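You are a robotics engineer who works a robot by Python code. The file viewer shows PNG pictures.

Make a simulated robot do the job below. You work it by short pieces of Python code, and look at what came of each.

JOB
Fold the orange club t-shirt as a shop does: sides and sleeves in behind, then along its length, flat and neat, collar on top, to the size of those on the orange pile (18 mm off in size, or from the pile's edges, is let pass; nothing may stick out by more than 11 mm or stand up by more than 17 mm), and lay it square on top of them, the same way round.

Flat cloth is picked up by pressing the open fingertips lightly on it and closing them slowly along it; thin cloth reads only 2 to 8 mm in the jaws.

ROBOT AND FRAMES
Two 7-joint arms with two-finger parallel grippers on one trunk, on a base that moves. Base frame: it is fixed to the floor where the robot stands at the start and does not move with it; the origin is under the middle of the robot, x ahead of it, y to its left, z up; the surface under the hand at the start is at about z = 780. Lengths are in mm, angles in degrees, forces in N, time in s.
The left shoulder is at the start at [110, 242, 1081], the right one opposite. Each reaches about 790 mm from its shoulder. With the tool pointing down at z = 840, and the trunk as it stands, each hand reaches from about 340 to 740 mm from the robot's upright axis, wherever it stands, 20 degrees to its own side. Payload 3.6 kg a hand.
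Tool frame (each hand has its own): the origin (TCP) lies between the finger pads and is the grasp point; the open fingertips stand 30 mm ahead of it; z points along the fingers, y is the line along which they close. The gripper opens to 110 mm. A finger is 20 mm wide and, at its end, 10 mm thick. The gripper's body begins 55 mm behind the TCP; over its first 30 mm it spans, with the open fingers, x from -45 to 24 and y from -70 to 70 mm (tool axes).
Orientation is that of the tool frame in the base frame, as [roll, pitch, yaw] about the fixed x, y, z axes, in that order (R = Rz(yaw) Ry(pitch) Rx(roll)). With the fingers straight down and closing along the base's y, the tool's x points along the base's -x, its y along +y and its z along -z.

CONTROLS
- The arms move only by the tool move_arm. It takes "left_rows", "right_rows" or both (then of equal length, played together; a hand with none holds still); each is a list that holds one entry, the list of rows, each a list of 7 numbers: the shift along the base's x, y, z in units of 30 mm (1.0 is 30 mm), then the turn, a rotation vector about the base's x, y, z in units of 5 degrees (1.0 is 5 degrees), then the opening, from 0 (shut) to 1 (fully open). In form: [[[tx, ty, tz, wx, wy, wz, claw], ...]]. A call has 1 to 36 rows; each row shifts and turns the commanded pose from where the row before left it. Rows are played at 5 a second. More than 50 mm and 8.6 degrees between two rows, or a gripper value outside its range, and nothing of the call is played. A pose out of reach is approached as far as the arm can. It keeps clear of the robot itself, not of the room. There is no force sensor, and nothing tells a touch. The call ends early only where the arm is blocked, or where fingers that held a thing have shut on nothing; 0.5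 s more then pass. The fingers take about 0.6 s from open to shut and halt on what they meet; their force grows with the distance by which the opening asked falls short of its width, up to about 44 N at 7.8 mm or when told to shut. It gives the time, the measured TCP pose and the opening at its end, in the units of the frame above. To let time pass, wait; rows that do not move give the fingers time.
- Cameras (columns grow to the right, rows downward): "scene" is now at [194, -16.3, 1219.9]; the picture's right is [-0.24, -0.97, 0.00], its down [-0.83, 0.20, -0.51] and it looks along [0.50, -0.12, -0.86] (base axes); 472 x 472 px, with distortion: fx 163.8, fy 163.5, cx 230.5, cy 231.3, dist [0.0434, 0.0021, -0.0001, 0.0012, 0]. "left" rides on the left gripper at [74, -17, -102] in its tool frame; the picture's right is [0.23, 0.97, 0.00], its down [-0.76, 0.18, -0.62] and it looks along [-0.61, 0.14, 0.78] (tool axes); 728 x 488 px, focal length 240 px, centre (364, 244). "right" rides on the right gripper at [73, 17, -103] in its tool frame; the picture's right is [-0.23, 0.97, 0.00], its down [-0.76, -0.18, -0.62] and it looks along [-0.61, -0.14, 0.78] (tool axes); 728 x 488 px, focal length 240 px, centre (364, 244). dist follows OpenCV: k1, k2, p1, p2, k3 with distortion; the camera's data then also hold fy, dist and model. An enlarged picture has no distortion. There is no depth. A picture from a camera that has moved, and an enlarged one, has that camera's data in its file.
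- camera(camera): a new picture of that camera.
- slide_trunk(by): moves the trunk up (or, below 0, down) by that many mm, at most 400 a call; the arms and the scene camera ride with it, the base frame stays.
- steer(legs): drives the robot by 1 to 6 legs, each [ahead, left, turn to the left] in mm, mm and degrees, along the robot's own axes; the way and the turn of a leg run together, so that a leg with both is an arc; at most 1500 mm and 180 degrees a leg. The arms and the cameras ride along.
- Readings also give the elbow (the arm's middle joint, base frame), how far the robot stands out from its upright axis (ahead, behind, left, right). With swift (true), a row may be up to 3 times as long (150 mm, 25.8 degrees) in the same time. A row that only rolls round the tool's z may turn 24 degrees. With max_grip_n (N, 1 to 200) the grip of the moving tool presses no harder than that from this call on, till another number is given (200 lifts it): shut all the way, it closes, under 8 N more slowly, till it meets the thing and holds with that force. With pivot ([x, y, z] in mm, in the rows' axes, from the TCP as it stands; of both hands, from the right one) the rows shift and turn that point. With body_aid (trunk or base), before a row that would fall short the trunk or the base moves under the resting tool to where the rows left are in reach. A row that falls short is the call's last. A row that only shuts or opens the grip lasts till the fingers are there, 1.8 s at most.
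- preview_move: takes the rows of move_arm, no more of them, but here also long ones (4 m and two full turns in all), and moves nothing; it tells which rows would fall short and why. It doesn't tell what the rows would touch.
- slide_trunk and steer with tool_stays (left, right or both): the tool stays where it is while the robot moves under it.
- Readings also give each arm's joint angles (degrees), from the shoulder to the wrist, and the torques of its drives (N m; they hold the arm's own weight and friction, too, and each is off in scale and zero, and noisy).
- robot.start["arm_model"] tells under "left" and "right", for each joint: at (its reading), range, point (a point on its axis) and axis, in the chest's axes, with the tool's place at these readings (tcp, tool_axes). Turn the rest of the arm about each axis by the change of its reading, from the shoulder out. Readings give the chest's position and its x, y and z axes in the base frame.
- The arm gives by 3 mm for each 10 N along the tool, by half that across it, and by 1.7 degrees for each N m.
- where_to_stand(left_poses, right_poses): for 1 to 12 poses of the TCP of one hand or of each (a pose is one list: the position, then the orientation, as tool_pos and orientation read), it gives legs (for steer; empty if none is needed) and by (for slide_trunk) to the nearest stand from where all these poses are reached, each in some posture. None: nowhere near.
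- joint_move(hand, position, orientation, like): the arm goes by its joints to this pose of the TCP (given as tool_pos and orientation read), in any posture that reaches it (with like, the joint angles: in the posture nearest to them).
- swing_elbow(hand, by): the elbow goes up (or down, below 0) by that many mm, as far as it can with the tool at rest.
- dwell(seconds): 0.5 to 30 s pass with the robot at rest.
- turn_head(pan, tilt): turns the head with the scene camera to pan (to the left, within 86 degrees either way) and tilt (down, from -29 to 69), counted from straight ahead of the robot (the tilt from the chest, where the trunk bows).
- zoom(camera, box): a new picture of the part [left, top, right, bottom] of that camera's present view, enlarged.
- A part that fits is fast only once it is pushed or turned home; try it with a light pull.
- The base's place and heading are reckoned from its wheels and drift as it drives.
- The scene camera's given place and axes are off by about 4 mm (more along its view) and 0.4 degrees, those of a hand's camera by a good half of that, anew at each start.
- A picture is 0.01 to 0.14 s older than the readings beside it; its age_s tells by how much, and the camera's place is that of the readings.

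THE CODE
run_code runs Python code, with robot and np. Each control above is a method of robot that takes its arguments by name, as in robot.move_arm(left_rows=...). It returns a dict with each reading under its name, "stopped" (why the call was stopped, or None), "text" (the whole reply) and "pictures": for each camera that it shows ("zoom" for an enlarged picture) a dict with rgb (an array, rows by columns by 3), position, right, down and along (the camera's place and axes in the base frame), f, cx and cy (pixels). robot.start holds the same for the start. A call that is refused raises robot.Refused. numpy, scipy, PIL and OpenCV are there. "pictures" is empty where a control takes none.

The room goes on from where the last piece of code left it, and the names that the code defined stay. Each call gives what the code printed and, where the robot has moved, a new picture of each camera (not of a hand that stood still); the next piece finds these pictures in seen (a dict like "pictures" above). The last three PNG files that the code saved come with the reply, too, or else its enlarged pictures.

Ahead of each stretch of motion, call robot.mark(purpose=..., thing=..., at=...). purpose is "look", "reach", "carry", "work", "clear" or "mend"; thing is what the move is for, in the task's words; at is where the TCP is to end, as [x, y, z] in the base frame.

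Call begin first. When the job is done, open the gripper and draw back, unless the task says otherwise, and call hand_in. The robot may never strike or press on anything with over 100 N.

Request:
begin()

```text
The code runs in /workdir/runs/start0.
clock: 0.0
left_tool_pos: [439.9, 88.9, 1094.7]
left_orientation: [179.9, -0.3, 179.6]
left_grip_width: 109.9
left_joint angles: [141.7, 27.5, -96.6, 103.7, 162.2, -114.0, 112.4]
left_joint torques: [11.7, -0.15, 6.56, -3.23, -0.04, -0.03, -0.02]
left_elbow: [343.9, 360.0, 1253.9]
right_tool_pos: [346.2, -225.8, 1094.0]
right_orientation: [-180.0, 0.2, -179.7]
right_grip_width: 109.9
right_joint angles: [130.4, 56.4, -72.7, 129.2, -106.7, 139.9, -152.7]
right_joint torques: [9.16, -1.69, 4.83, -3.8, 0.05, 0.03, 0.03]
right_elbow: [283.1, -485.9, 1175.0]
trunk travel left (down, up): [-199.0, 564.0]
robot x, y, heading: [-2.1, -0.2, 0.1]
stands out: [500.0, 270.0, 420.0, 560.0]
chest position: [91.2, -0.2, 1086.1]
chest axes: [[0.9676, 0.0, -0.2525], [0.0, 1.0, 0.0001], [0.2525, -0.0001, 0.9676]]
head pan, tilt: [-13.7, 59.1]
at 0 s; pictures: scene, right, left
```

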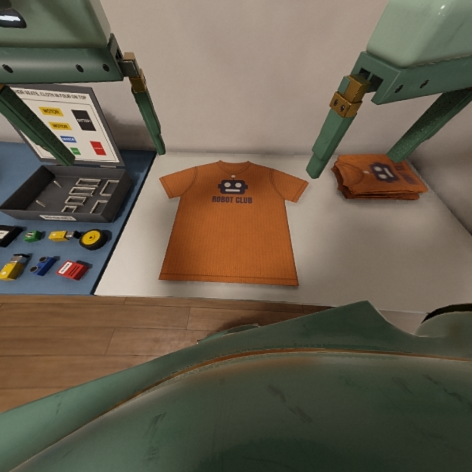

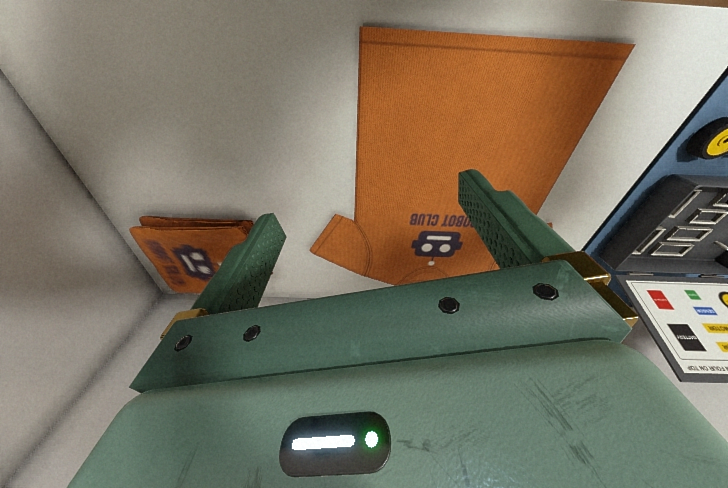

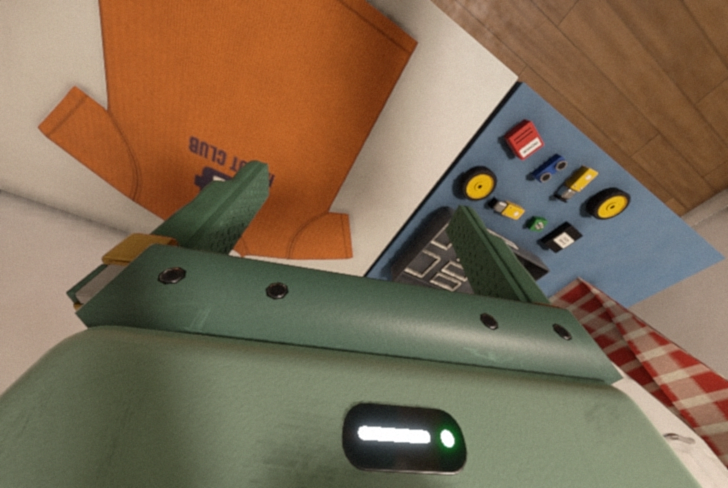

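```python
import pickle, json
from PIL import Image
print(robot.start.keys())
for k,v in robot.start['pictures'].items():
    print(k,{a:(b if a!='rgb' else b.shape) for a,b in v.items()})
print(robot.start['arm_model'])
z1=robot.zoom(camera='scene',box=[140,130,330,320])
Image.fromarray(z1['pictures']['zoom']['rgb']).save('z1.png')
z2=robot.zoom(camera='scene',box=[320,125,440,245])
Image.fromarray(z2['pictures']['zoom']['rgb']).save('z2.png')
z3=robot.zoom(camera='right',box=[110,190,290,320])
Image.fromarray(z3['pictures']['zoom']['rgb']).save('z3.png')
for z in (z1,z2,z3):
    print({a:(b if a!='rgb' else b.shape) for a,b in z['pictures']['zoom'].items()})
print(z1['text'])
```

```text
dict_keys(['stopped', 'text', 'clock', 'left_tool_pos', 'left_orientation', 'left_grip_width', 'left_joint angles', 'left_joint torques', 'left_elbow', 'right_tool_pos', 'right_orientation', 'right_grip_width', 'right_joint angles', 'right_joint torques', 'right_elbow', 'trunk travel left (down, up)', 'robot x, y, heading', 'stands out', 'chest position', 'chest axes', 'head pan, tilt', 'pictures', 'arm_model'])
scene {'position': array([ 194. ,  -16.3, 1219.9]), 'right': array([-2.376e-01, -9.714e-01,  1.000e-04]), 'down': array([-0.8334,  0.2038, -0.5137]), 'along': array([ 0.499 , -0.1221, -0.858 ]), 'f': 163.8, 'cx': 230.5, 'cy': 231.3, 'fy': 163.5, 'dist': array([ 0.0434,  0.0021, -0.0001,  0.0012,  0.    ]), 'model': 'radial', 'age_s': 0.045, 'rgb': (472, 472, 3)}
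right {'position': array([ 272.5, -209.1, 1195.6]), 'right': array([2.221e-01, 9.750e-01, 3.000e-04]), 'down': array([ 0.7613, -0.1736,  0.6248]), 'along': array([ 0.6092, -0.1386, -0.7809]), 'f': 239.9, 'cx': 364.0, 'cy': 244.0, 'age_s': 0.02, 'rgb': (488, 728, 3)}
left {'position': array([ 366.8,   72.8, 1198.2]), 'right': array([-0.2206,  0.9754,  0.0028]), 'down': array([0.7676, 0.1719, 0.6175]), 'along': array([ 0.6018,  0.1385, -0.7865]), 'f': 239.9, 'cx': 364.0, 'cy': 244.0, 'age_s': 0.048, 'rgb': (488, 728, 3)}
{'left': {'at': [141.66, 27.45, -96.62, 103.68, 162.21, -113.98, 112.39], 'range': [[-66.0, 170.0], [-23.0, 147.0], [-147.0, 147.0], [2.0, 144.0], [-164.0, 164.0], [-164.0, 164.0], [-172.0, 172.0]], 'point': [[19.3, 173.8, 0.1], [19.3, 241.8, 0.1], [70.8, 284.9, 65.3], [201.9, 359.9, 225.8], [241.6, 278.0, 258.1], [287.3, 88.9, 280.6], [300.9, 88.9, 227.3]], 'axis': [[0.0, -1.0, 0.0001], [-0.7847, 0.0001, 0.6199], [-0.5501, -0.4611, -0.6963], [0.7465, 0.1023, -0.6575], [-0.2337, 0.9655, -0.1151], [-0.8972, 0.3352, 0.2875], [-0.2473, -0.0009, 0.9689]], 'slides': [False, False, False, False, False, False, False], 'tcp': [334.3, 89.0, 96.5], 'tool_axes': [[-0.9689, 0.0072, -0.2473], [0.0067, 1.0, 0.0026], [0.2473, 0.0009, -0.9689]]}, 'right': {'at': [130.4, 56.37, -72.68, 129.2, -106.73, 139.9, -152.67], 'range': [[-66.0, 170.0], [-23.0, 147.0], [-147.0, 147.0], [2.0, 144.0], [-164.0, 164.0], [-164.0, 164.0], [-172.0, 172.0]], 'point': [[19.3, -173.6, 0.2], [19.3, -241.6, 0.2], [58.8, -319.6, 33.8], [162.8, -486.0, 133.9], [184.8, -408.8, 187.7], [195.1, -225.5, 255.9], [209.3, -225.5, 202.7]], 'axis': [[0.0, -1.0, 0.0001], [0.6485, -0.0001, -0.7612], [0.4216, -0.8326, 0.3592], [-0.8078, -0.1649, 0.5659], [0.0528, 0.936, 0.348], [-0.2591, 0.7671, -0.5868], [0.2567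, -0.0006, -0.9665]], 'slides': [False, False, False, False, False, False, False], 'tcp': [243.9, -225.6, 72.3], 'tool_axes': [[-0.9665, -0.0046, -0.2567], [-0.0043, 1.0, -0.0018], [0.2567, -0.0006, -0.9665]]}}
{'position': array([ 194. ,  -16.3, 1219.9]), 'right': array([-2.376e-01, -9.714e-01,  1.000e-04]), 'down': array([-0.8334,  0.2038, -0.5137]), 'along': array([ 0.499 , -0.1221, -0.858 ]), 'f': 412.2, 'cx': 225.5, 'cy': 251.0, 'age_s': 0.045, 'rgb': (472, 472, 3)}
{'position': array([ 194. ,  -16.3, 1219.9]), 'right': array([-2.376e-01, -9.714e-01,  1.000e-04]), 'down': array([-0.8334,  0.2038, -0.5137]), 'along': array([ 0.499 , -0.1221, -0.858 ]), 'f': 662.4, 'cx': -335.0, 'cy': 417.1, 'age_s': 0.045, 'rgb': (472, 472, 3)}
{'position': array([ 272.5, -209.1, 1195.6]), 'right': array([2.221e-01, 9.750e-01, 3.000e-04]), 'down': array([ 0.7613, -0.1736,  0.6248]), 'along': array([ 0.6092, -0.1386, -0.7809]), 'f': 900.4, 'cx': 979.6, 'cy': 202.7, 'age_s': 0.02, 'rgb': (488, 728, 3)}
2.52 times; it has an f, cx and cy of its own
at 0 s; pictures: z1.png, z2.png, z3.png
```

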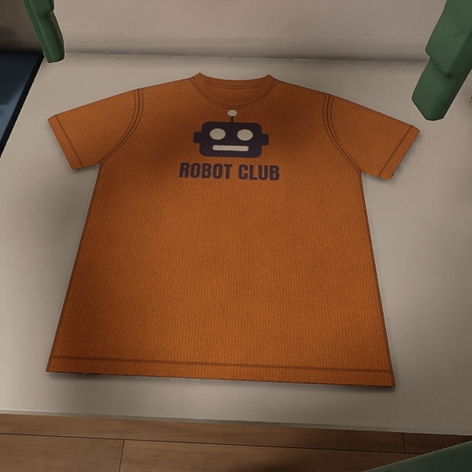

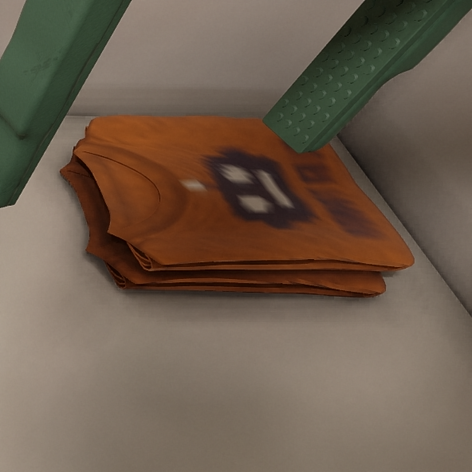

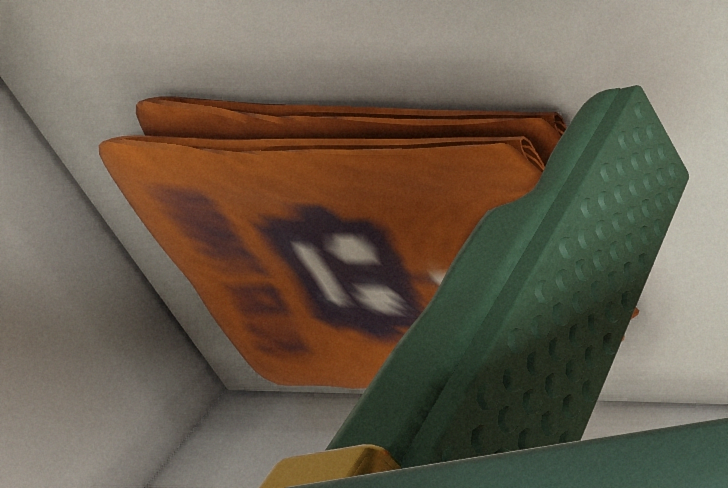

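```python
import cv2
from PIL import ImageDraw
def proj(c,P):
    P=np.asarray(P,float)-c['position']
    x=P@c['right'];y=P@c['down'];z=P@c['along']
    z=np.where(z<1,np.nan,z)
    x=x/z;y=y/z
    if 'dist' in c:
        k1,k2,p1,p2,k3=c['dist'];r2=x*x+y*y
        s=1+k1*r2+k2*r2*r2+k3*r2**3
        x,y=x*s+2*p1*x*y+p2*(r2+2*x*x), y*s+p1*(r2+2*y*y)+2*p2*x*y
    return np.stack([c['cx']+c['f']*x,c['cy']+c.get('fy',c['f'])*y],-1)
def ray(c,u,v):
    if 'dist' in c:
        K=np.array([[c['f'],0,c['cx']],[0,c.get('fy',c['f']),c['cy']],[0,0,1]])
        x,y=cv2.undistortPoints(np.array([[[u,v]]],float),K,np.array(c['dist']))[0,0]
    else:
        x,y=(u-c['cx'])/c['f'],(v-c['cy'])/c['f']
    d=c['right']*x+c['down']*y+c['along']
    return d/np.linalg.norm(d)
def bp(c,u,v,z=780):
    d=ray(c,u,v);p=c['position']
    return p+d*(z-p[2])/d[2]
def tri(*obs):
    A=np.zeros((3,3));b=np.zeros(3)
    for c,u,v in obs:
        d=ray(c,u,v);M=np.eye(3)-np.outer(d,d);A+=M;b+=M@c['position']
    P=np.linalg.solve(A,b)
    res=[np.linalg.norm(np.cross(P-c['position'],ray(c,u,v))) for c,u,v in obs]
    return P.round(1),np.round(res,1)
def ortho(c,x0,x1,y0,y1,z=780,s=1.0,grid=50,name=None):
    # image up = +x ; image right = -y
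    H=int((x1-x0)*s);W=int((y1-y0)*s)
    xs=x1-(np.arange(H)+.5)/s; ys=y1-(np.arange(W)+.5)/s
    X,Y=np.meshgrid(xs,ys,indexing='ij')
    uv=proj(c,np.stack([X,Y,np.full_like(X,z)],-1)).astype(np.float32)
    uv=np.nan_to_num(uv,nan=-100)
    im=cv2.remap(c['rgb'],uv[...,0]-.5,uv[...,1]-.5,cv2.INTER_CUBIC)
    im=Image.fromarray(im)
    if grid:
        d=ImageDraw.Draw(im,'RGBA')
        for x in range(int(np.ceil(x0/grid))*grid,int(x1)+1,grid):
            r=(x1-x)*s;d.line([(0,r),(W,r)],fill=(0,255,255,70));d.text((2,r),str(x),fill=(255,255,0,255))
        for y in range(int(np.ceil(y0/grid))*grid,int(y1)+1,grid):
            r=(y1-y)*s;d.line([(r,0),(r,H)],fill=(0,255,255,70));d.text((r+2,2),str(y),fill=(255,255,0,255))
    if name: im.save(name)
    return im
S0=robot.start['pictures']
ortho(S0['scene'],150,900,-900,400,s=0.9,name='o1.png')
ortho(S0['right'],150,900,-900,400,s=0.9,name='o2.png')
ortho(S0['left'],150,900,-900,400,s=0.9,name='o3.png')
```

```text
at 0 s; pictures: o1.png, o2.png, o3.png
```

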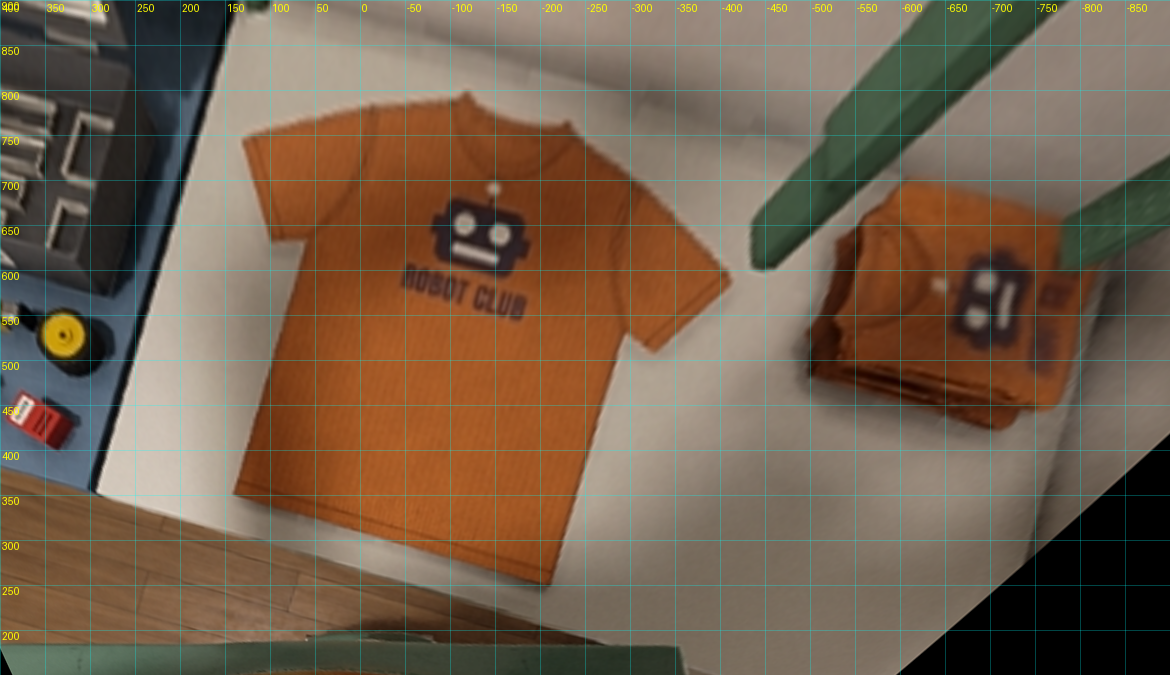

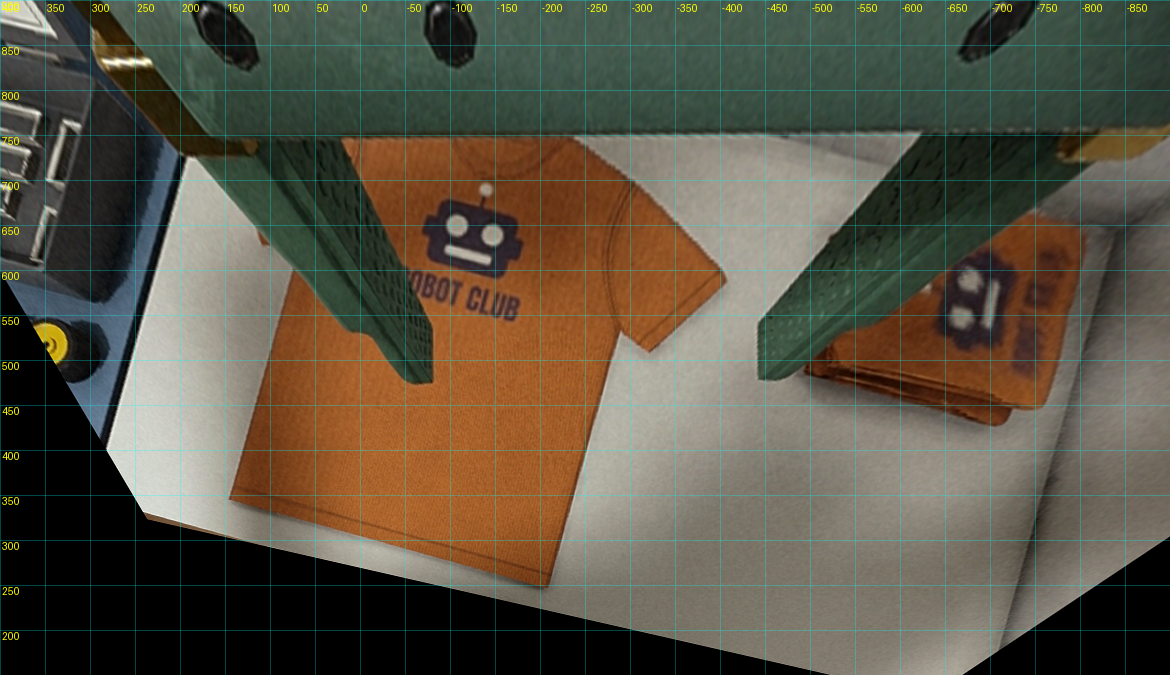

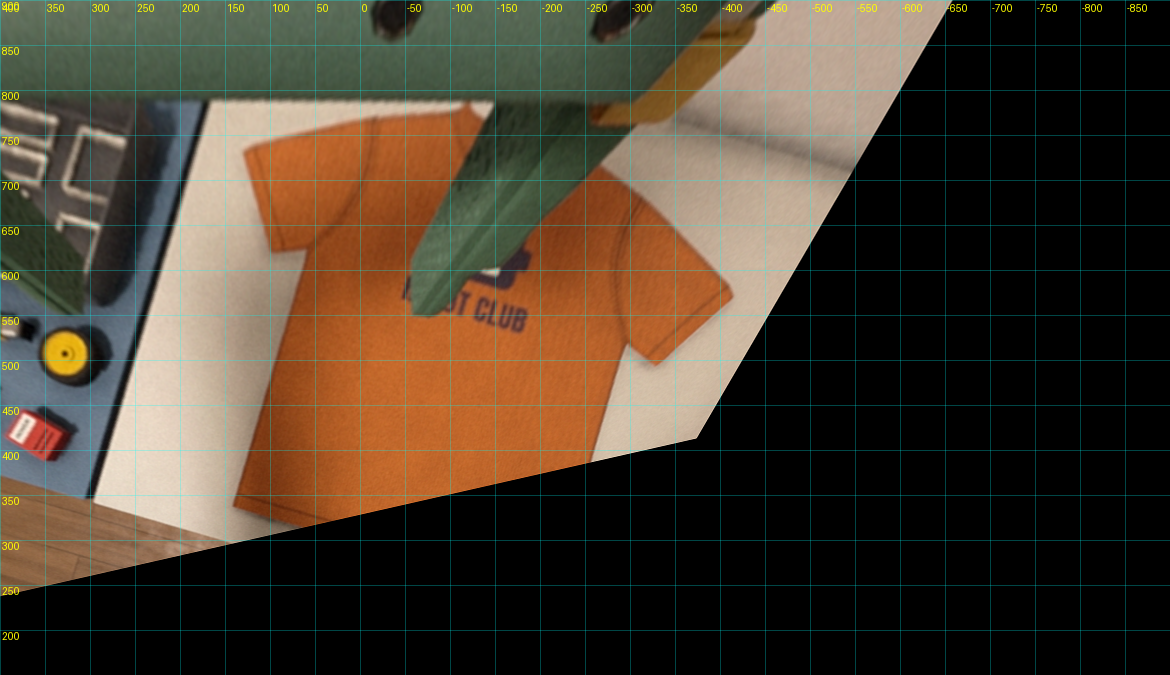

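```python
def zm(cam,box,name=None,up=1):
    z=robot.zoom(camera=cam,box=box)['pictures']['zoom']
    if name:
        im=Image.fromarray(z['rgb'])
        if up!=1: im=im.resize((int(im.width*up),int(im.height*up)),Image.BICUBIC)
        im.save(name)
    return z
za=zm('scene',[325,145,385,205],'za.png',2)
zb=zm('scene',[372,150,432,210],'zb.png',2)
zc=zm('right',[125,195,255,282],'zc.png',1.5)
```

```text
at 0 s; pictures: za.png, zb.png, zc.png
```

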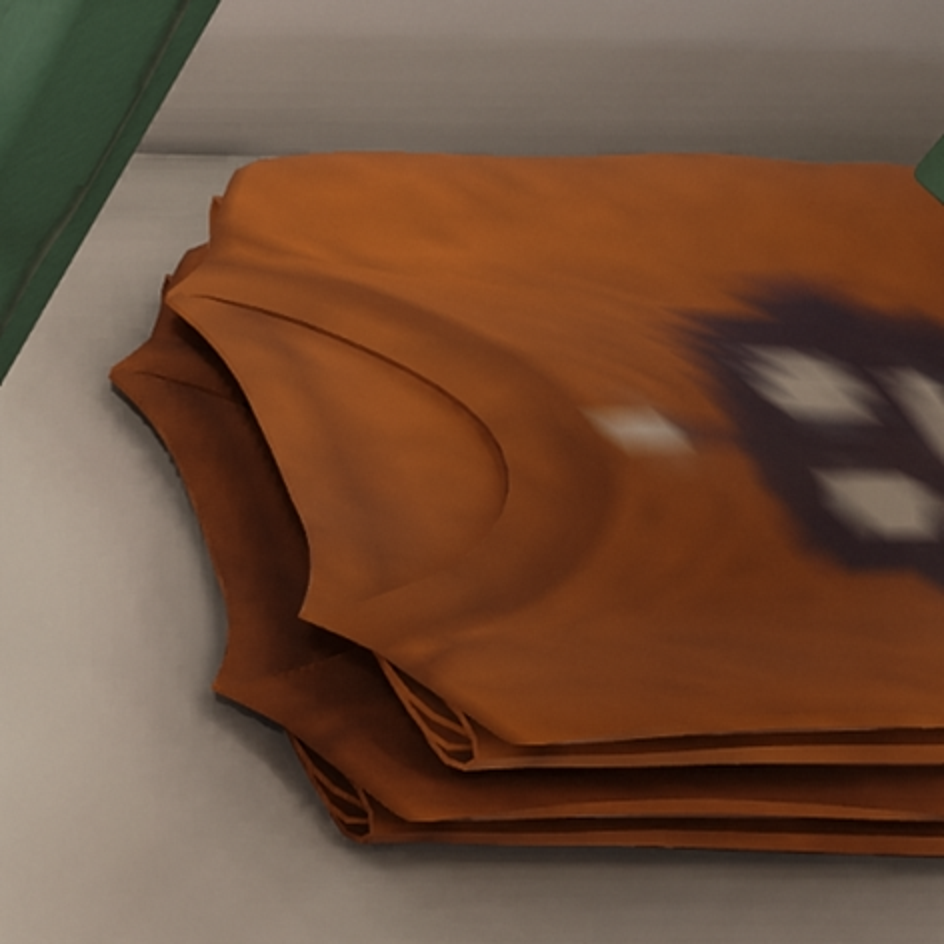

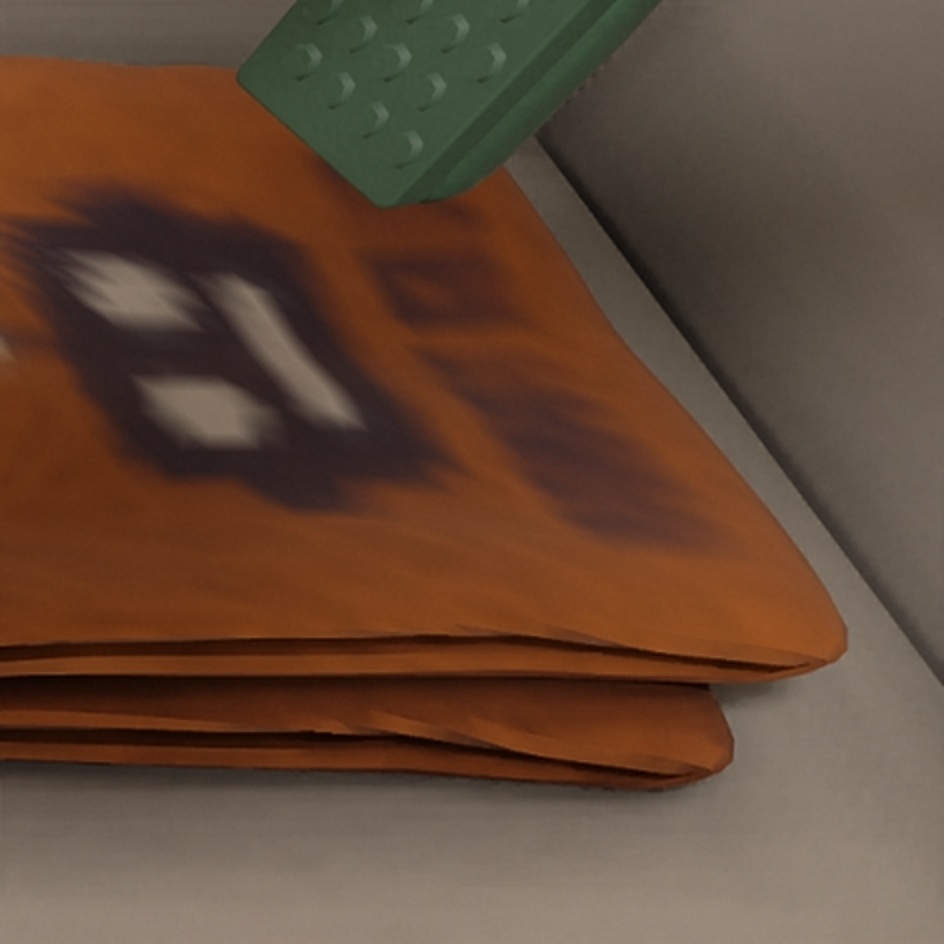

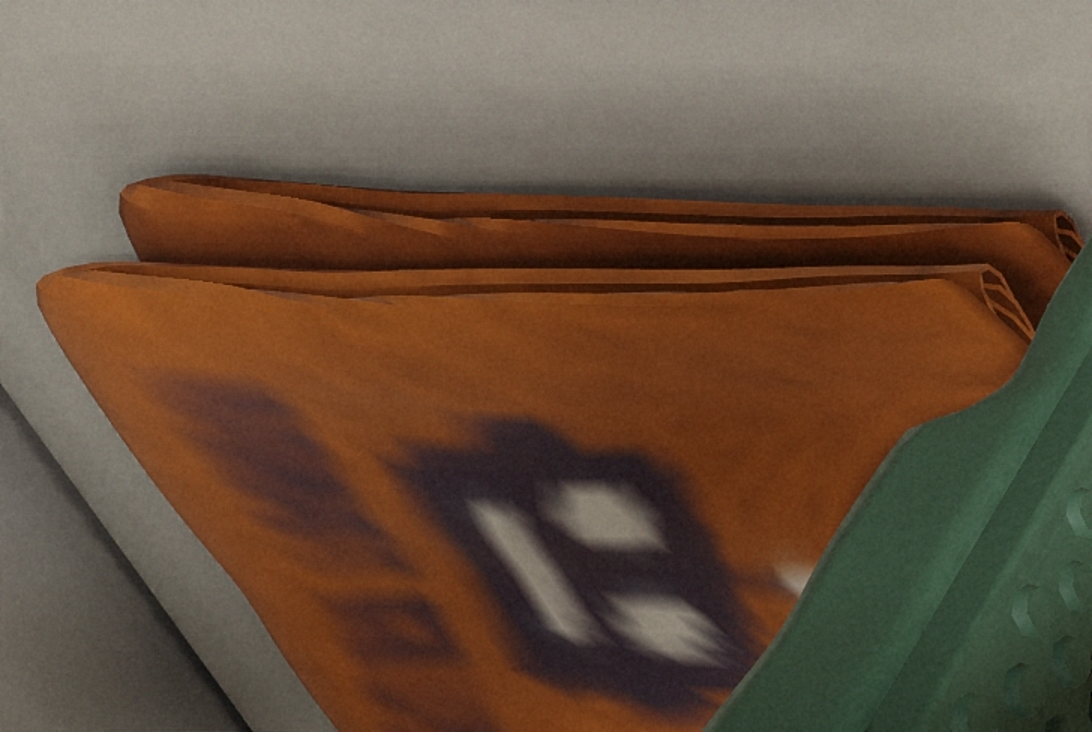

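```python
zd=zm('scene',[195,140,275,220],'zd.png',2)
ze=zm('scene',[250,235,330,315],'ze.png',2)
zf=zm('right',[295,195,425,290],'zf.png',1.5)
```

```text
at 0 s; pictures: zd.png, ze.png, zf.png
```

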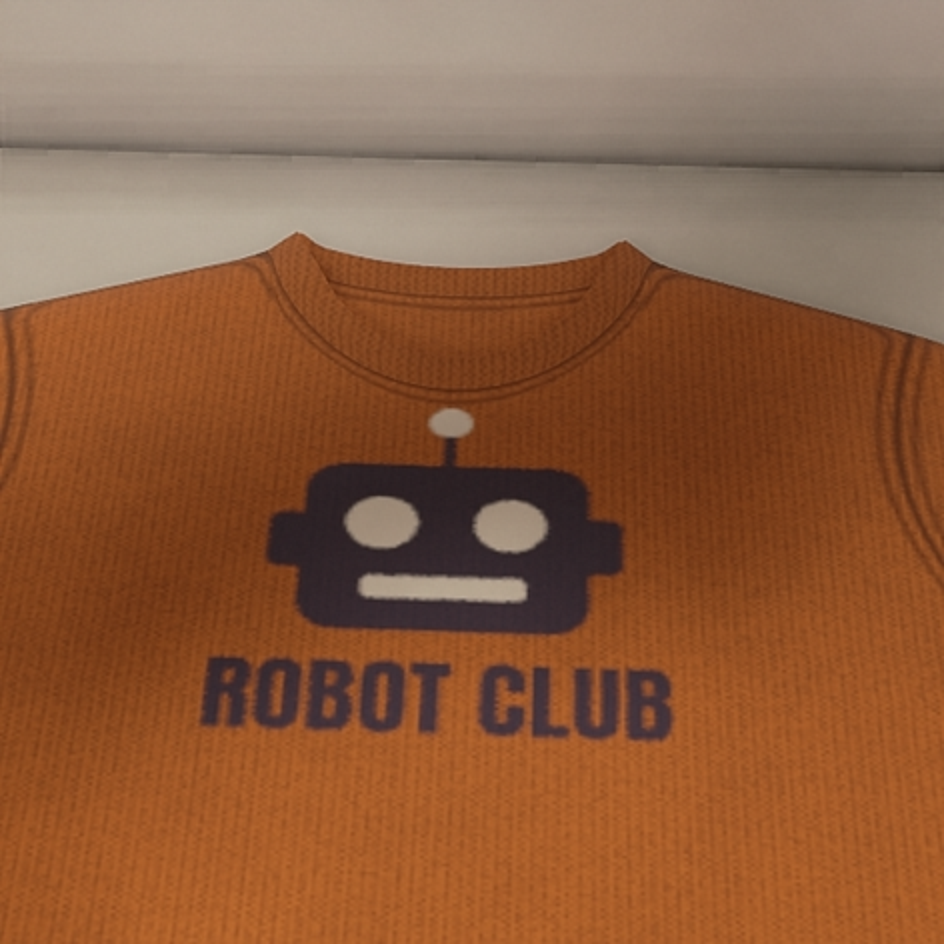

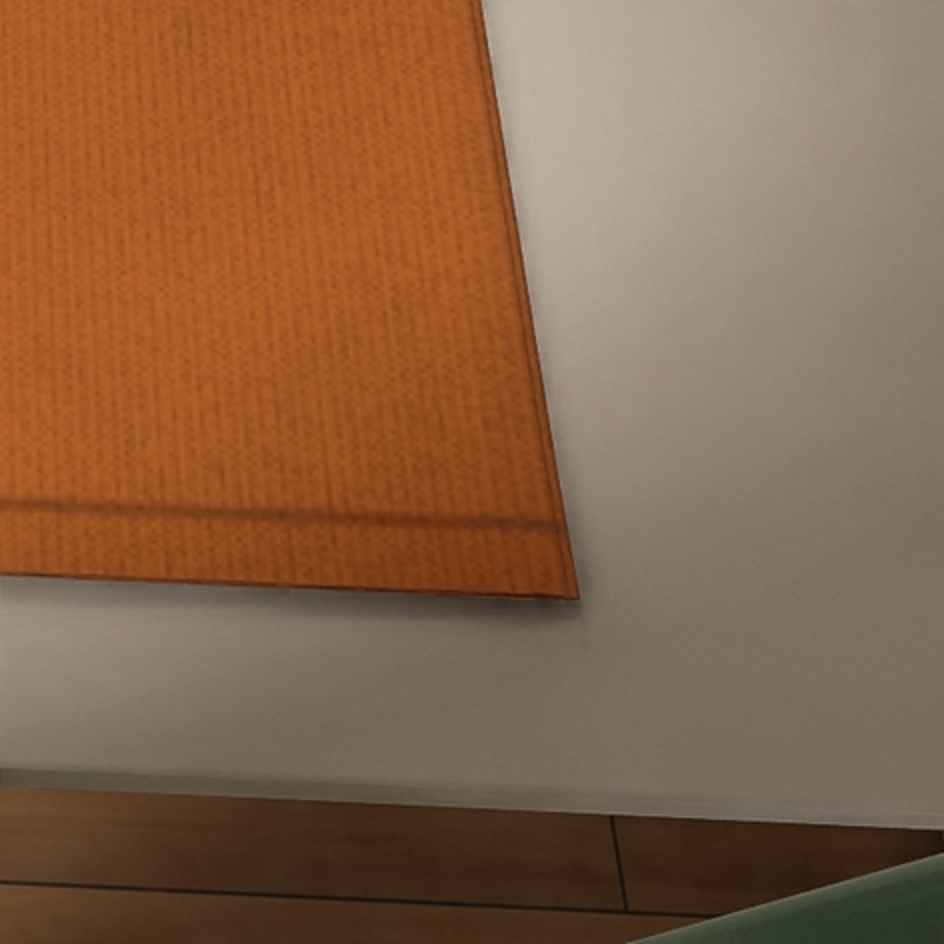

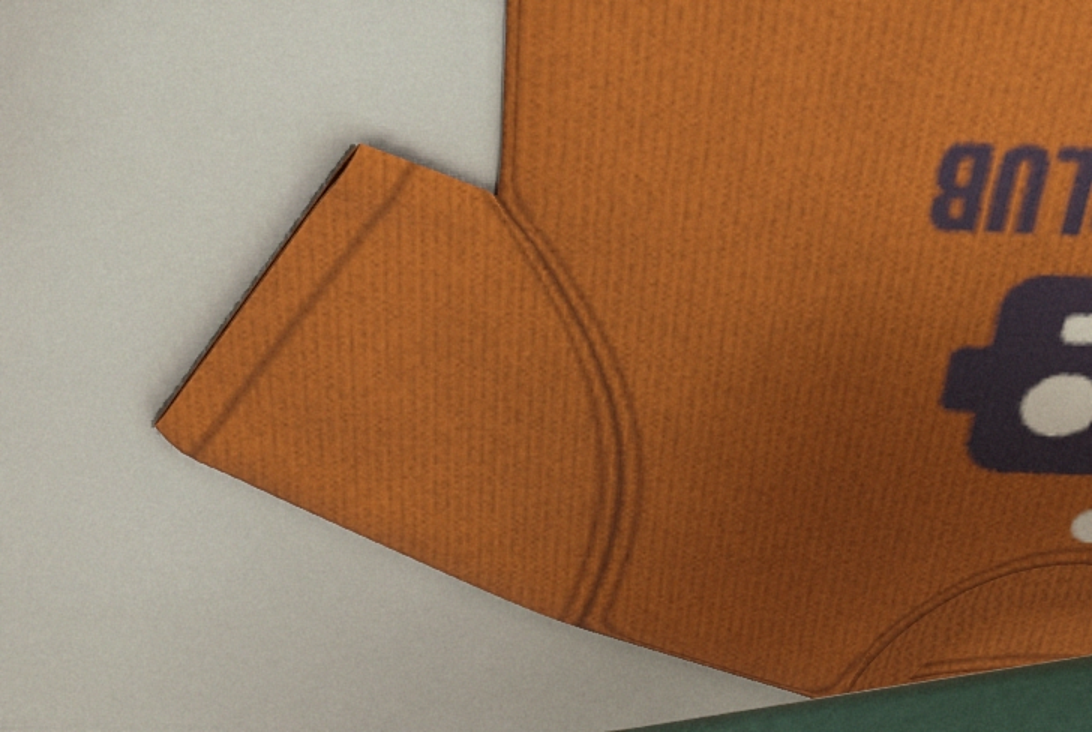

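```python
Z1=z1['pictures']['zoom'];Z2=z2['pictures']['zoom'];Z3=z3['pictures']['zoom']
sc,rc,lc=S0['scene'],S0['right'],S0['left']
pts={'hemL':(46,371),'hemR':(395,386),'slLtop':(48,119),'slLbot':(73,168),'pitL':(101,164),'slRtop':(420,129),'slRbot':(389,179),'pitR':(361,172),'neckL':(199,73),'neckR':(269,74)}
for k,p in pts.items(): print(k,bp(Z1,*p,783).round(1))
print('hemR',tri((ze,579/2,599/2),(rc,360,27)))
print('slRtop',tri((Z1,420,129),(zf,155/1.5,426/1.5),(lc,38,127)))
print('slRbot',tri((Z1,389,179),(zf,358/1.5,145/1.5),(lc,75,86)))
print('pitR',tri((Z1,361,172),(zf,497/1.5,194/1.5),(lc,108,109)))
print('hemL',tri((Z1,46,371),(rc,634,44),(lc,417,43)))
print('pile top near-right',tri((zb,845/2,645/2),(zc,38/1.5,290/1.5)))
print('pile low near-right',tri((zb,733/2,750/2),(zc,120/1.5,200/1.5)))
print('pile top hem corner',tri((za,468/2,770/2),(zc,988/1.5,264/1.5)))
print('pile low hem corner',tri((za,362/2,841/2),(zc,1063/1.5,211/1.5)))
print('pile top shoulder',tri((za,515/2,744/2),(zc,945/1.5,280/1.5)))
print('pile eye',tri((zb,205/2,412/2),(zc,605/1.5,512/1.5)))
print('pile eye2',tri((zb,130/2,290/2),(zc,665/1.5,622/1.5)))
# table edges
for p in [(0,783),(944,828)]: print('front',bp(ze,p[0]/2,p[1]/2).round(1))
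for p in [(0,148),(944,172)]: print('back',bp(zd,p[0]/2,p[1]/2).round(1))
print('back',bp(za,135/2,154/2).round(1))
for p in [(540,138),(944,680)]: print('rightwall',bp(zb,p[0]/2,p[1]/2).round(1))
print('corner',bp(Z3,228,390).round(1),bp(Z3,0,80).round(1))
print('left edge',bp(sc,93,294).round(1),bp(sc,158,152).round(1))
```

```text
hemL [350.  139.9 783. ]
hemR [ 248.6 -209.9  783. ]
slLtop [740.9 129.2 783. ]
slLbot [631.   97.3 783. ]
pitL [629.2  58.5 783. ]
slRtop [ 586.1 -412.9  783. ]
slRbot [ 507.  -325.1  783. ]
pitR [ 528.  -292.7  783. ]
neckL [ 794.3 -117.7  783. ]
neckR [ 764.1 -230.2  783. ]
hemR (array([ 247.3, -208.4,  786.6]), array([0.1, 0.1]))
slRtop (array([ 563.4, -392.2,  804.8]), array([2.4, 4.5, 6.5]))
slRbot (array([ 492. , -312.8,  801.2]), array([1.8, 4.2, 5.3]))
pitR (array([ 515.2, -283.6,  797.5]), array([1.5, 4.6, 5.7]))
hemL (array([342.3, 135.8, 793.3]), array([3.8, 2.9, 4.1]))
pile top near-right (array([ 432.7, -718.8,  810.5]), array([2.7, 2.7]))
pile low near-right (array([ 422.8, -701.1,  793.4]), array([2.4, 2.4]))
pile top hem corner (array([ 473.9, -495.2,  813.9]), array([2., 2.]))
pile low hem corner (array([ 475.4, -485.6,  792.9]), array([1.9, 1.9]))
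pile top shoulder (array([ 474. , -503.6,  818.4]), array([1.3, 1.3]))
pile eye (array([ 514.9, -619.6,  822.9]), array([2.1, 2.1]))
pile eye2 (array([ 549. , -624.4,  826.7]), array([1.7, 1.7]))
front [242.5 -76.8 780. ]
front [ 187.7 -264.3  780. ]
back [874.1 -23.  780. ]
back [ 777.7 -356.9  780. ]
back [ 711.6 -582.2  780. ]
rightwall [ 614.5 -838.3  780. ]
rightwall [ 433.9 -785.4  780. ]
corner [ 644.1 -840.   780. ] [ 399.1 -773.1  780. ]
left edge [354.6 295.4 780. ] [911.2 129.9 780. ]
at 0 s; pictures: none, as the robot has not moved
```

```python
TH=np.radians(-16.2)
U=np.array([np.cos(TH),np.sin(TH),0]);V=np.array([-np.sin(TH),np.cos(TH),0]);Zv=np.array([0,0,1.])
RT=np.stack([U,V,Zv],1)
def T2B(p): return RT@np.asarray(p,float)
def B2T(p): return RT.T@np.asarray(p,float)
def orthoT(c,u0,u1,v0,v1,z=783,s=1.0,grid=50,name=None,gain=1.0):
    H=int((u1-u0)*s);W=int((v1-v0)*s)
    xs=u1-(np.arange(H)+.5)/s; ys=v1-(np.arange(W)+.5)/s
    X,Y=np.meshgrid(xs,ys,indexing='ij')
    P=np.stack([X,Y,np.full_like(X,z)],-1)@RT.T
    uv=np.nan_to_num(proj(c,P).astype(np.float32),nan=-100)
    im=cv2.remap(c['rgb'],uv[...,0]-.5,uv[...,1]-.5,cv2.INTER_CUBIC)
    im=Image.fromarray(np.clip(im*gain,0,255).astype(np.uint8))
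    if grid:
        d=ImageDraw.Draw(im,'RGBA')
        for x in range(int(np.ceil(u0/grid))*grid,int(u1)+1,grid):
            r=(u1-x)*s;d.line([(0,r),(W,r)],fill=(0,255,255,70));d.text((2,r),str(x),fill=(255,255,0,255))
        for y in range(int(np.ceil(v0/grid))*grid,int(v1)+1,grid):
            r=(v1-y)*s;d.line([(r,0),(r,H)],fill=(0,255,255,70));d.text((r+2,2),str(y),fill=(255,255,0,255))
    if name: im.save(name)
    return im
orthoT(Z1,240,860,-280,400,z=784,s=1.5,name='o1.png',gain=1.3)
orthoT(Z2,540,880,-660,-280,z=820,s=2.5,grid=20,name='o2.png',gain=1.4)
orthoT(Z3,540,880,-660,-280,z=820,s=2.5,grid=20,name='o3.png',gain=1.4)
```

```text
at 0 s; pictures: o1.png, o2.png, o3.png
```

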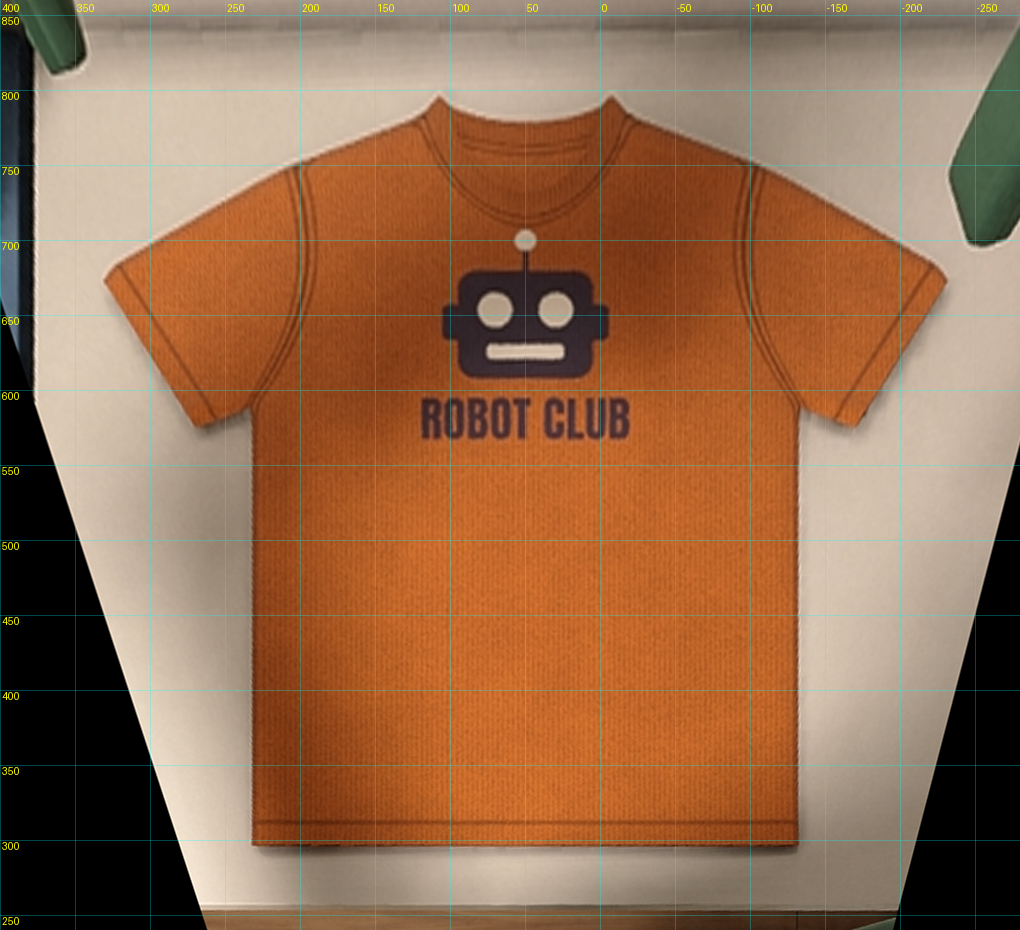

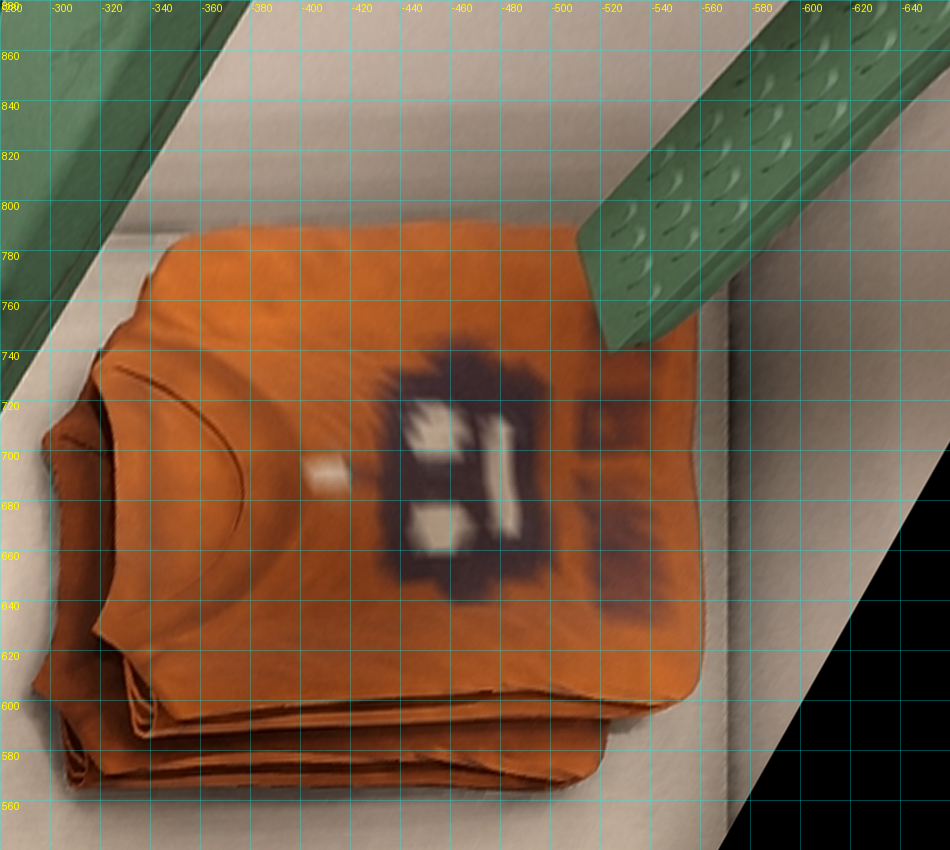

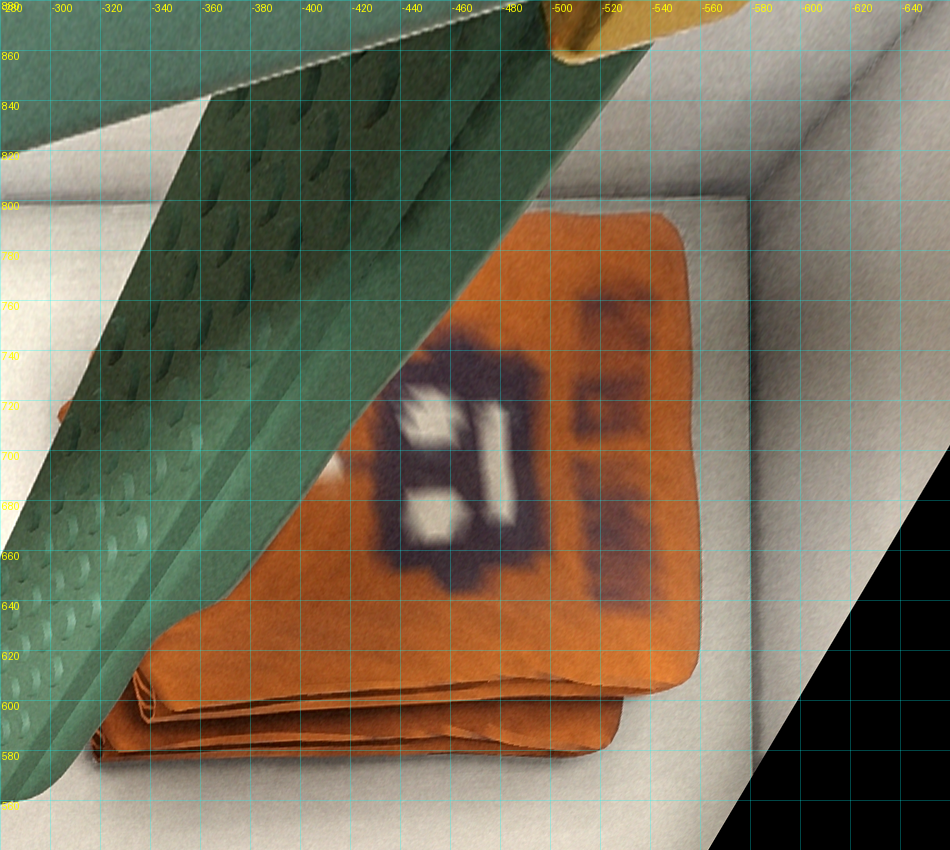

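```python
from scipy.spatial.transform import Rotation as Rot
from scipy.optimize import least_squares
AM=robot.start['arm_model']
def fk(h,q,full=False):
    m=AM[h];R=np.eye(3);t=np.zeros(3);pts=[];axs=[]
    for i in range(7):
        p=np.array(m['point'][i]);a=np.array(m['axis'][i]);a=a/np.linalg.norm(a)
        pts.append(R@p+t);axs.append(R@a)
        th=np.radians(q[i]-m['at'][i]);K=np.array([[0,-a[2],a[1]],[a[2],0,-a[0]],[-a[1],a[0],0]])
        Ri=np.eye(3)+np.sin(th)*K+(1-np.cos(th))*K@K
        t=R@(p-Ri@p)+t;R=R@Ri
    P=R@np.array(m['tcp'])+t;A=R@np.array(m['tool_axes']).T
    return (P,A,np.array(pts),np.array(axs)) if full else (P,A)
st=robot.start
Cp=np.array(st['chest position']);CA=np.array(st['chest axes']).T
for h in ('left','right'):
    P,A,pts,axs=fk(h,st[h+'_joint angles'],True)
    print(h,(CA@P+Cp).round(1),Rot.from_matrix(CA@A).as_euler('xyz',degrees=True).round(1))
    print((pts@CA.T+Cp).round(0))
    P,A,pts,axs=fk(h,[0]*7,True);print('zero',P.round(0),A.round(2),pts.round(0),axs.round(2))
def toolR(zdir,ydir):
    z=np.array(zdir,float);z/=np.linalg.norm(z);y=np.array(ydir,float);y-=z*(y@z);y/=np.linalg.norm(y)
    return np.stack([np.cross(y,z),y,z],1)
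def pose(pT,RTt):
    return list(T2B(pT).round(1))+list(Rot.from_matrix(RT@RTt).as_euler('xyz',degrees=True).round(1))
# final placing
for tilt,lean in [(30,25),(45,25),(20,15)]:
    a,b=np.radians(tilt),np.radians(lean)
    d=np.array([0,-np.sin(a),-np.cos(a)]);z=d*np.cos(b)+np.array([1,0,0])*np.sin(b);y=np.array([0,np.cos(a),-np.sin(a)])
    for sg in (1,-1):
        R=toolR(z,sg*y)
        r=robot.where_to_stand(left_poses=[pose([605,-335,860],R)],right_poses=[pose([765,-335,860],R)])
        print(tilt,lean,sg,R[:,0].round(2),r['text'])
```

```text
left [ 439.1   89.  1095.4] [180.   -0.2 179.6]
[[ 110.  174. 1081.]
 [ 110.  242. 1081.]
 [ 176.  285. 1131.]
 [ 343.  360. 1254.]
 [ 390.  278. 1275.]
 [ 440.   89. 1285.]
 [ 440.   89. 1230.]]
zero [  20.  242. -790.] [[-1. -0.  0.]
 [ 0.  1. -0.]
 [-0. -0. -1.]] [[  19.  174.    0.]
 [  19.  242.    0.]
 [  19.  242.  -94.]
 [  49.  242. -312.]
 [  20.  242. -404.]
 [  20.  242. -600.]
 [  20.  242. -655.]] [[ 0.   -1.    0.  ]
 [ 1.    0.    0.  ]
 [-0.    0.    1.  ]
 [-0.   -1.    0.  ]
 [-0.    0.    1.  ]
 [-0.   -0.87  0.5 ]
 [-0.    0.    1.  ]]
right [ 345.4 -225.9 1094.4] [-180.     0.2 -179.7]
[[ 110. -174. 1081.]
 [ 110. -242. 1081.]
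 [ 157. -320. 1104.]
 [ 282. -486. 1174.]
 [ 317. -409. 1221.]
 [ 345. -226. 1284.]
 [ 345. -226. 1229.]]
zero [  19. -242. -790.] [[-1.  0.  0.]
 [ 0.  1. -0.]
 [-0. -0. -1.]] [[  19. -174.    0.]
 [  19. -242.    0.]
 [  19. -242.  -93.]
 [  49. -242. -312.]
 [  19. -242. -404.]
 [  20. -242. -600.]
 [  19. -242. -655.]] [[ 0.   -1.    0.  ]
 [-1.   -0.   -0.  ]
 [ 0.   -0.   -1.  ]
 [-0.   -1.    0.  ]
 [ 0.   -0.   -1.  ]
 [ 0.   -0.87 -0.5 ]
 [ 0.   -0.   -1.  ]]
30 25 1 [-0.91 -0.21 -0.37] legs: [[75.0, -300.0, 0.0]]
by: 100.0
30 25 -1 [0.91 0.21 0.37] legs: [[75.0, -300.0, 0.0]]
by: 100.0
45 25 1 [-0.91 -0.3  -0.3 ] legs: [[75.0, -375.0, 0.0], [0.0, 0.0, 15.0]]
by: 100.0
45 25 -1 [0.91 0.3  0.3 ] legs: [[75.0, -375.0, 0.0], [0.0, 0.0, 15.0]]
by: 100.0
20 15 1 [-0.97 -0.09 -0.24] legs: [[75.0, -300.0, 0.0]]
by: 100.0
20 15 -1 [0.97 0.09 0.24] legs: [[75.0, -300.0, 0.0]]
by: 100.0
at 0 s; pictures: scene
```

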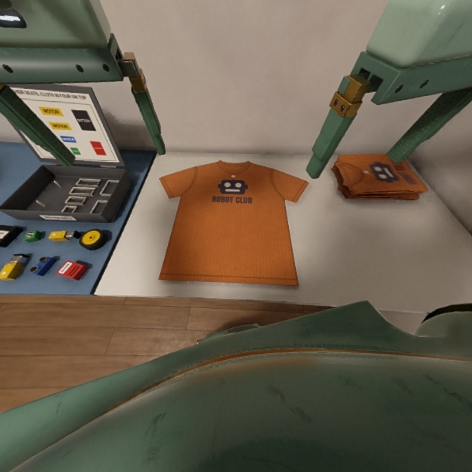

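```python
def Rz(a): return Rot.from_euler('z',a,degrees=True).as_matrix()
def Ry(a): return Rot.from_euler('y',a,degrees=True).as_matrix()
def Rx(a): return Rot.from_euler('x',a,degrees=True).as_matrix()
R0=np.diag([-1.,1,-1])   # fingers down, camera on robot side
def meas(r,h): return np.array(r[h+'_tool_pos'],float),Rot.from_euler('xyz',r[h+'_orientation'],degrees=True).as_matrix()
def mkrows(p,R,poses):
    rows=[]
    for q,Q,g in poses:
        rows.append([*((np.asarray(q)-p)/30),*(np.degrees(Rot.from_matrix(Q@R.T).as_rotvec())/5),float(g)])
        p,R=np.asarray(q,float),Q
    return [[float(x) for x in r] for r in rows]
LAST=robot.start
def prevT(base,L=None,Rr=None):
    # base=(u,v,psi) imagined stand in table frame; poses in table frame
    bx,by,bh=LAST['robot x, y, heading']
    M=Rz(bh)@Rz(-base[2]);o=np.array([bx,by,0.]);b=np.array([base[0],base[1],0.])
    kw={}
    for h,W in (('left',L),('right',Rr)):
        if W is None: continue
        p,R=meas(LAST,h)
        kw[h+'_rows']=[mkrows(p,R,[(o+M@(np.array(q,float)-b),M@Q,0.3) for q,Q in W])]
    return robot.preview_move(**kw)
RLo=Rz(-90)@R0; RRo=Rz(90)@R0  # cameras outward
print(RLo[:,0],RRo[:,0])
def both(W):
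    return [([u,50+172,z],Ry(-t)@RLo) for u,z,t in W],[([u,50-172,z],Ry(-t)@RRo) for u,z,t in W]
r=prevT((-130,50,0),*both([(315,900,0),(315,810,0),(300,1000,0),(250,1200,10),(205,1310,20),(205,1220,20),(400,1050,10),(550,900,0)]))
print(r.keys());print(r['text'])
```

```text
[-2.22044605e-16  1.00000000e+00  0.00000000e+00] [-2.22044605e-16 -1.00000000e+00  0.00000000e+00]
dict_keys(['stopped', 'text', 'left hand would fall short', 'right hand would fall short', 'pictures'])
left hand would fall short: row 4, 5, 6, 7 (row 4: joint 5 at its end (1 is at the shoulder); short by 83.0 mm and 4.0 degrees; another posture of the arm reaches the last pose; with body_aid the robot looks for a place from which the rows are in reach)
right hand would fall short: row 1, 2, 3, 4, 5, 6, 7, 8 (row 1: joint 7 at its end (1 is at the shoulder); short by 135.0 mm and 56.0 degrees; another posture of the arm reaches the last pose; with body_aid the robot looks for a place from which the rows are in reach)
at 0 s; pictures: scene
```

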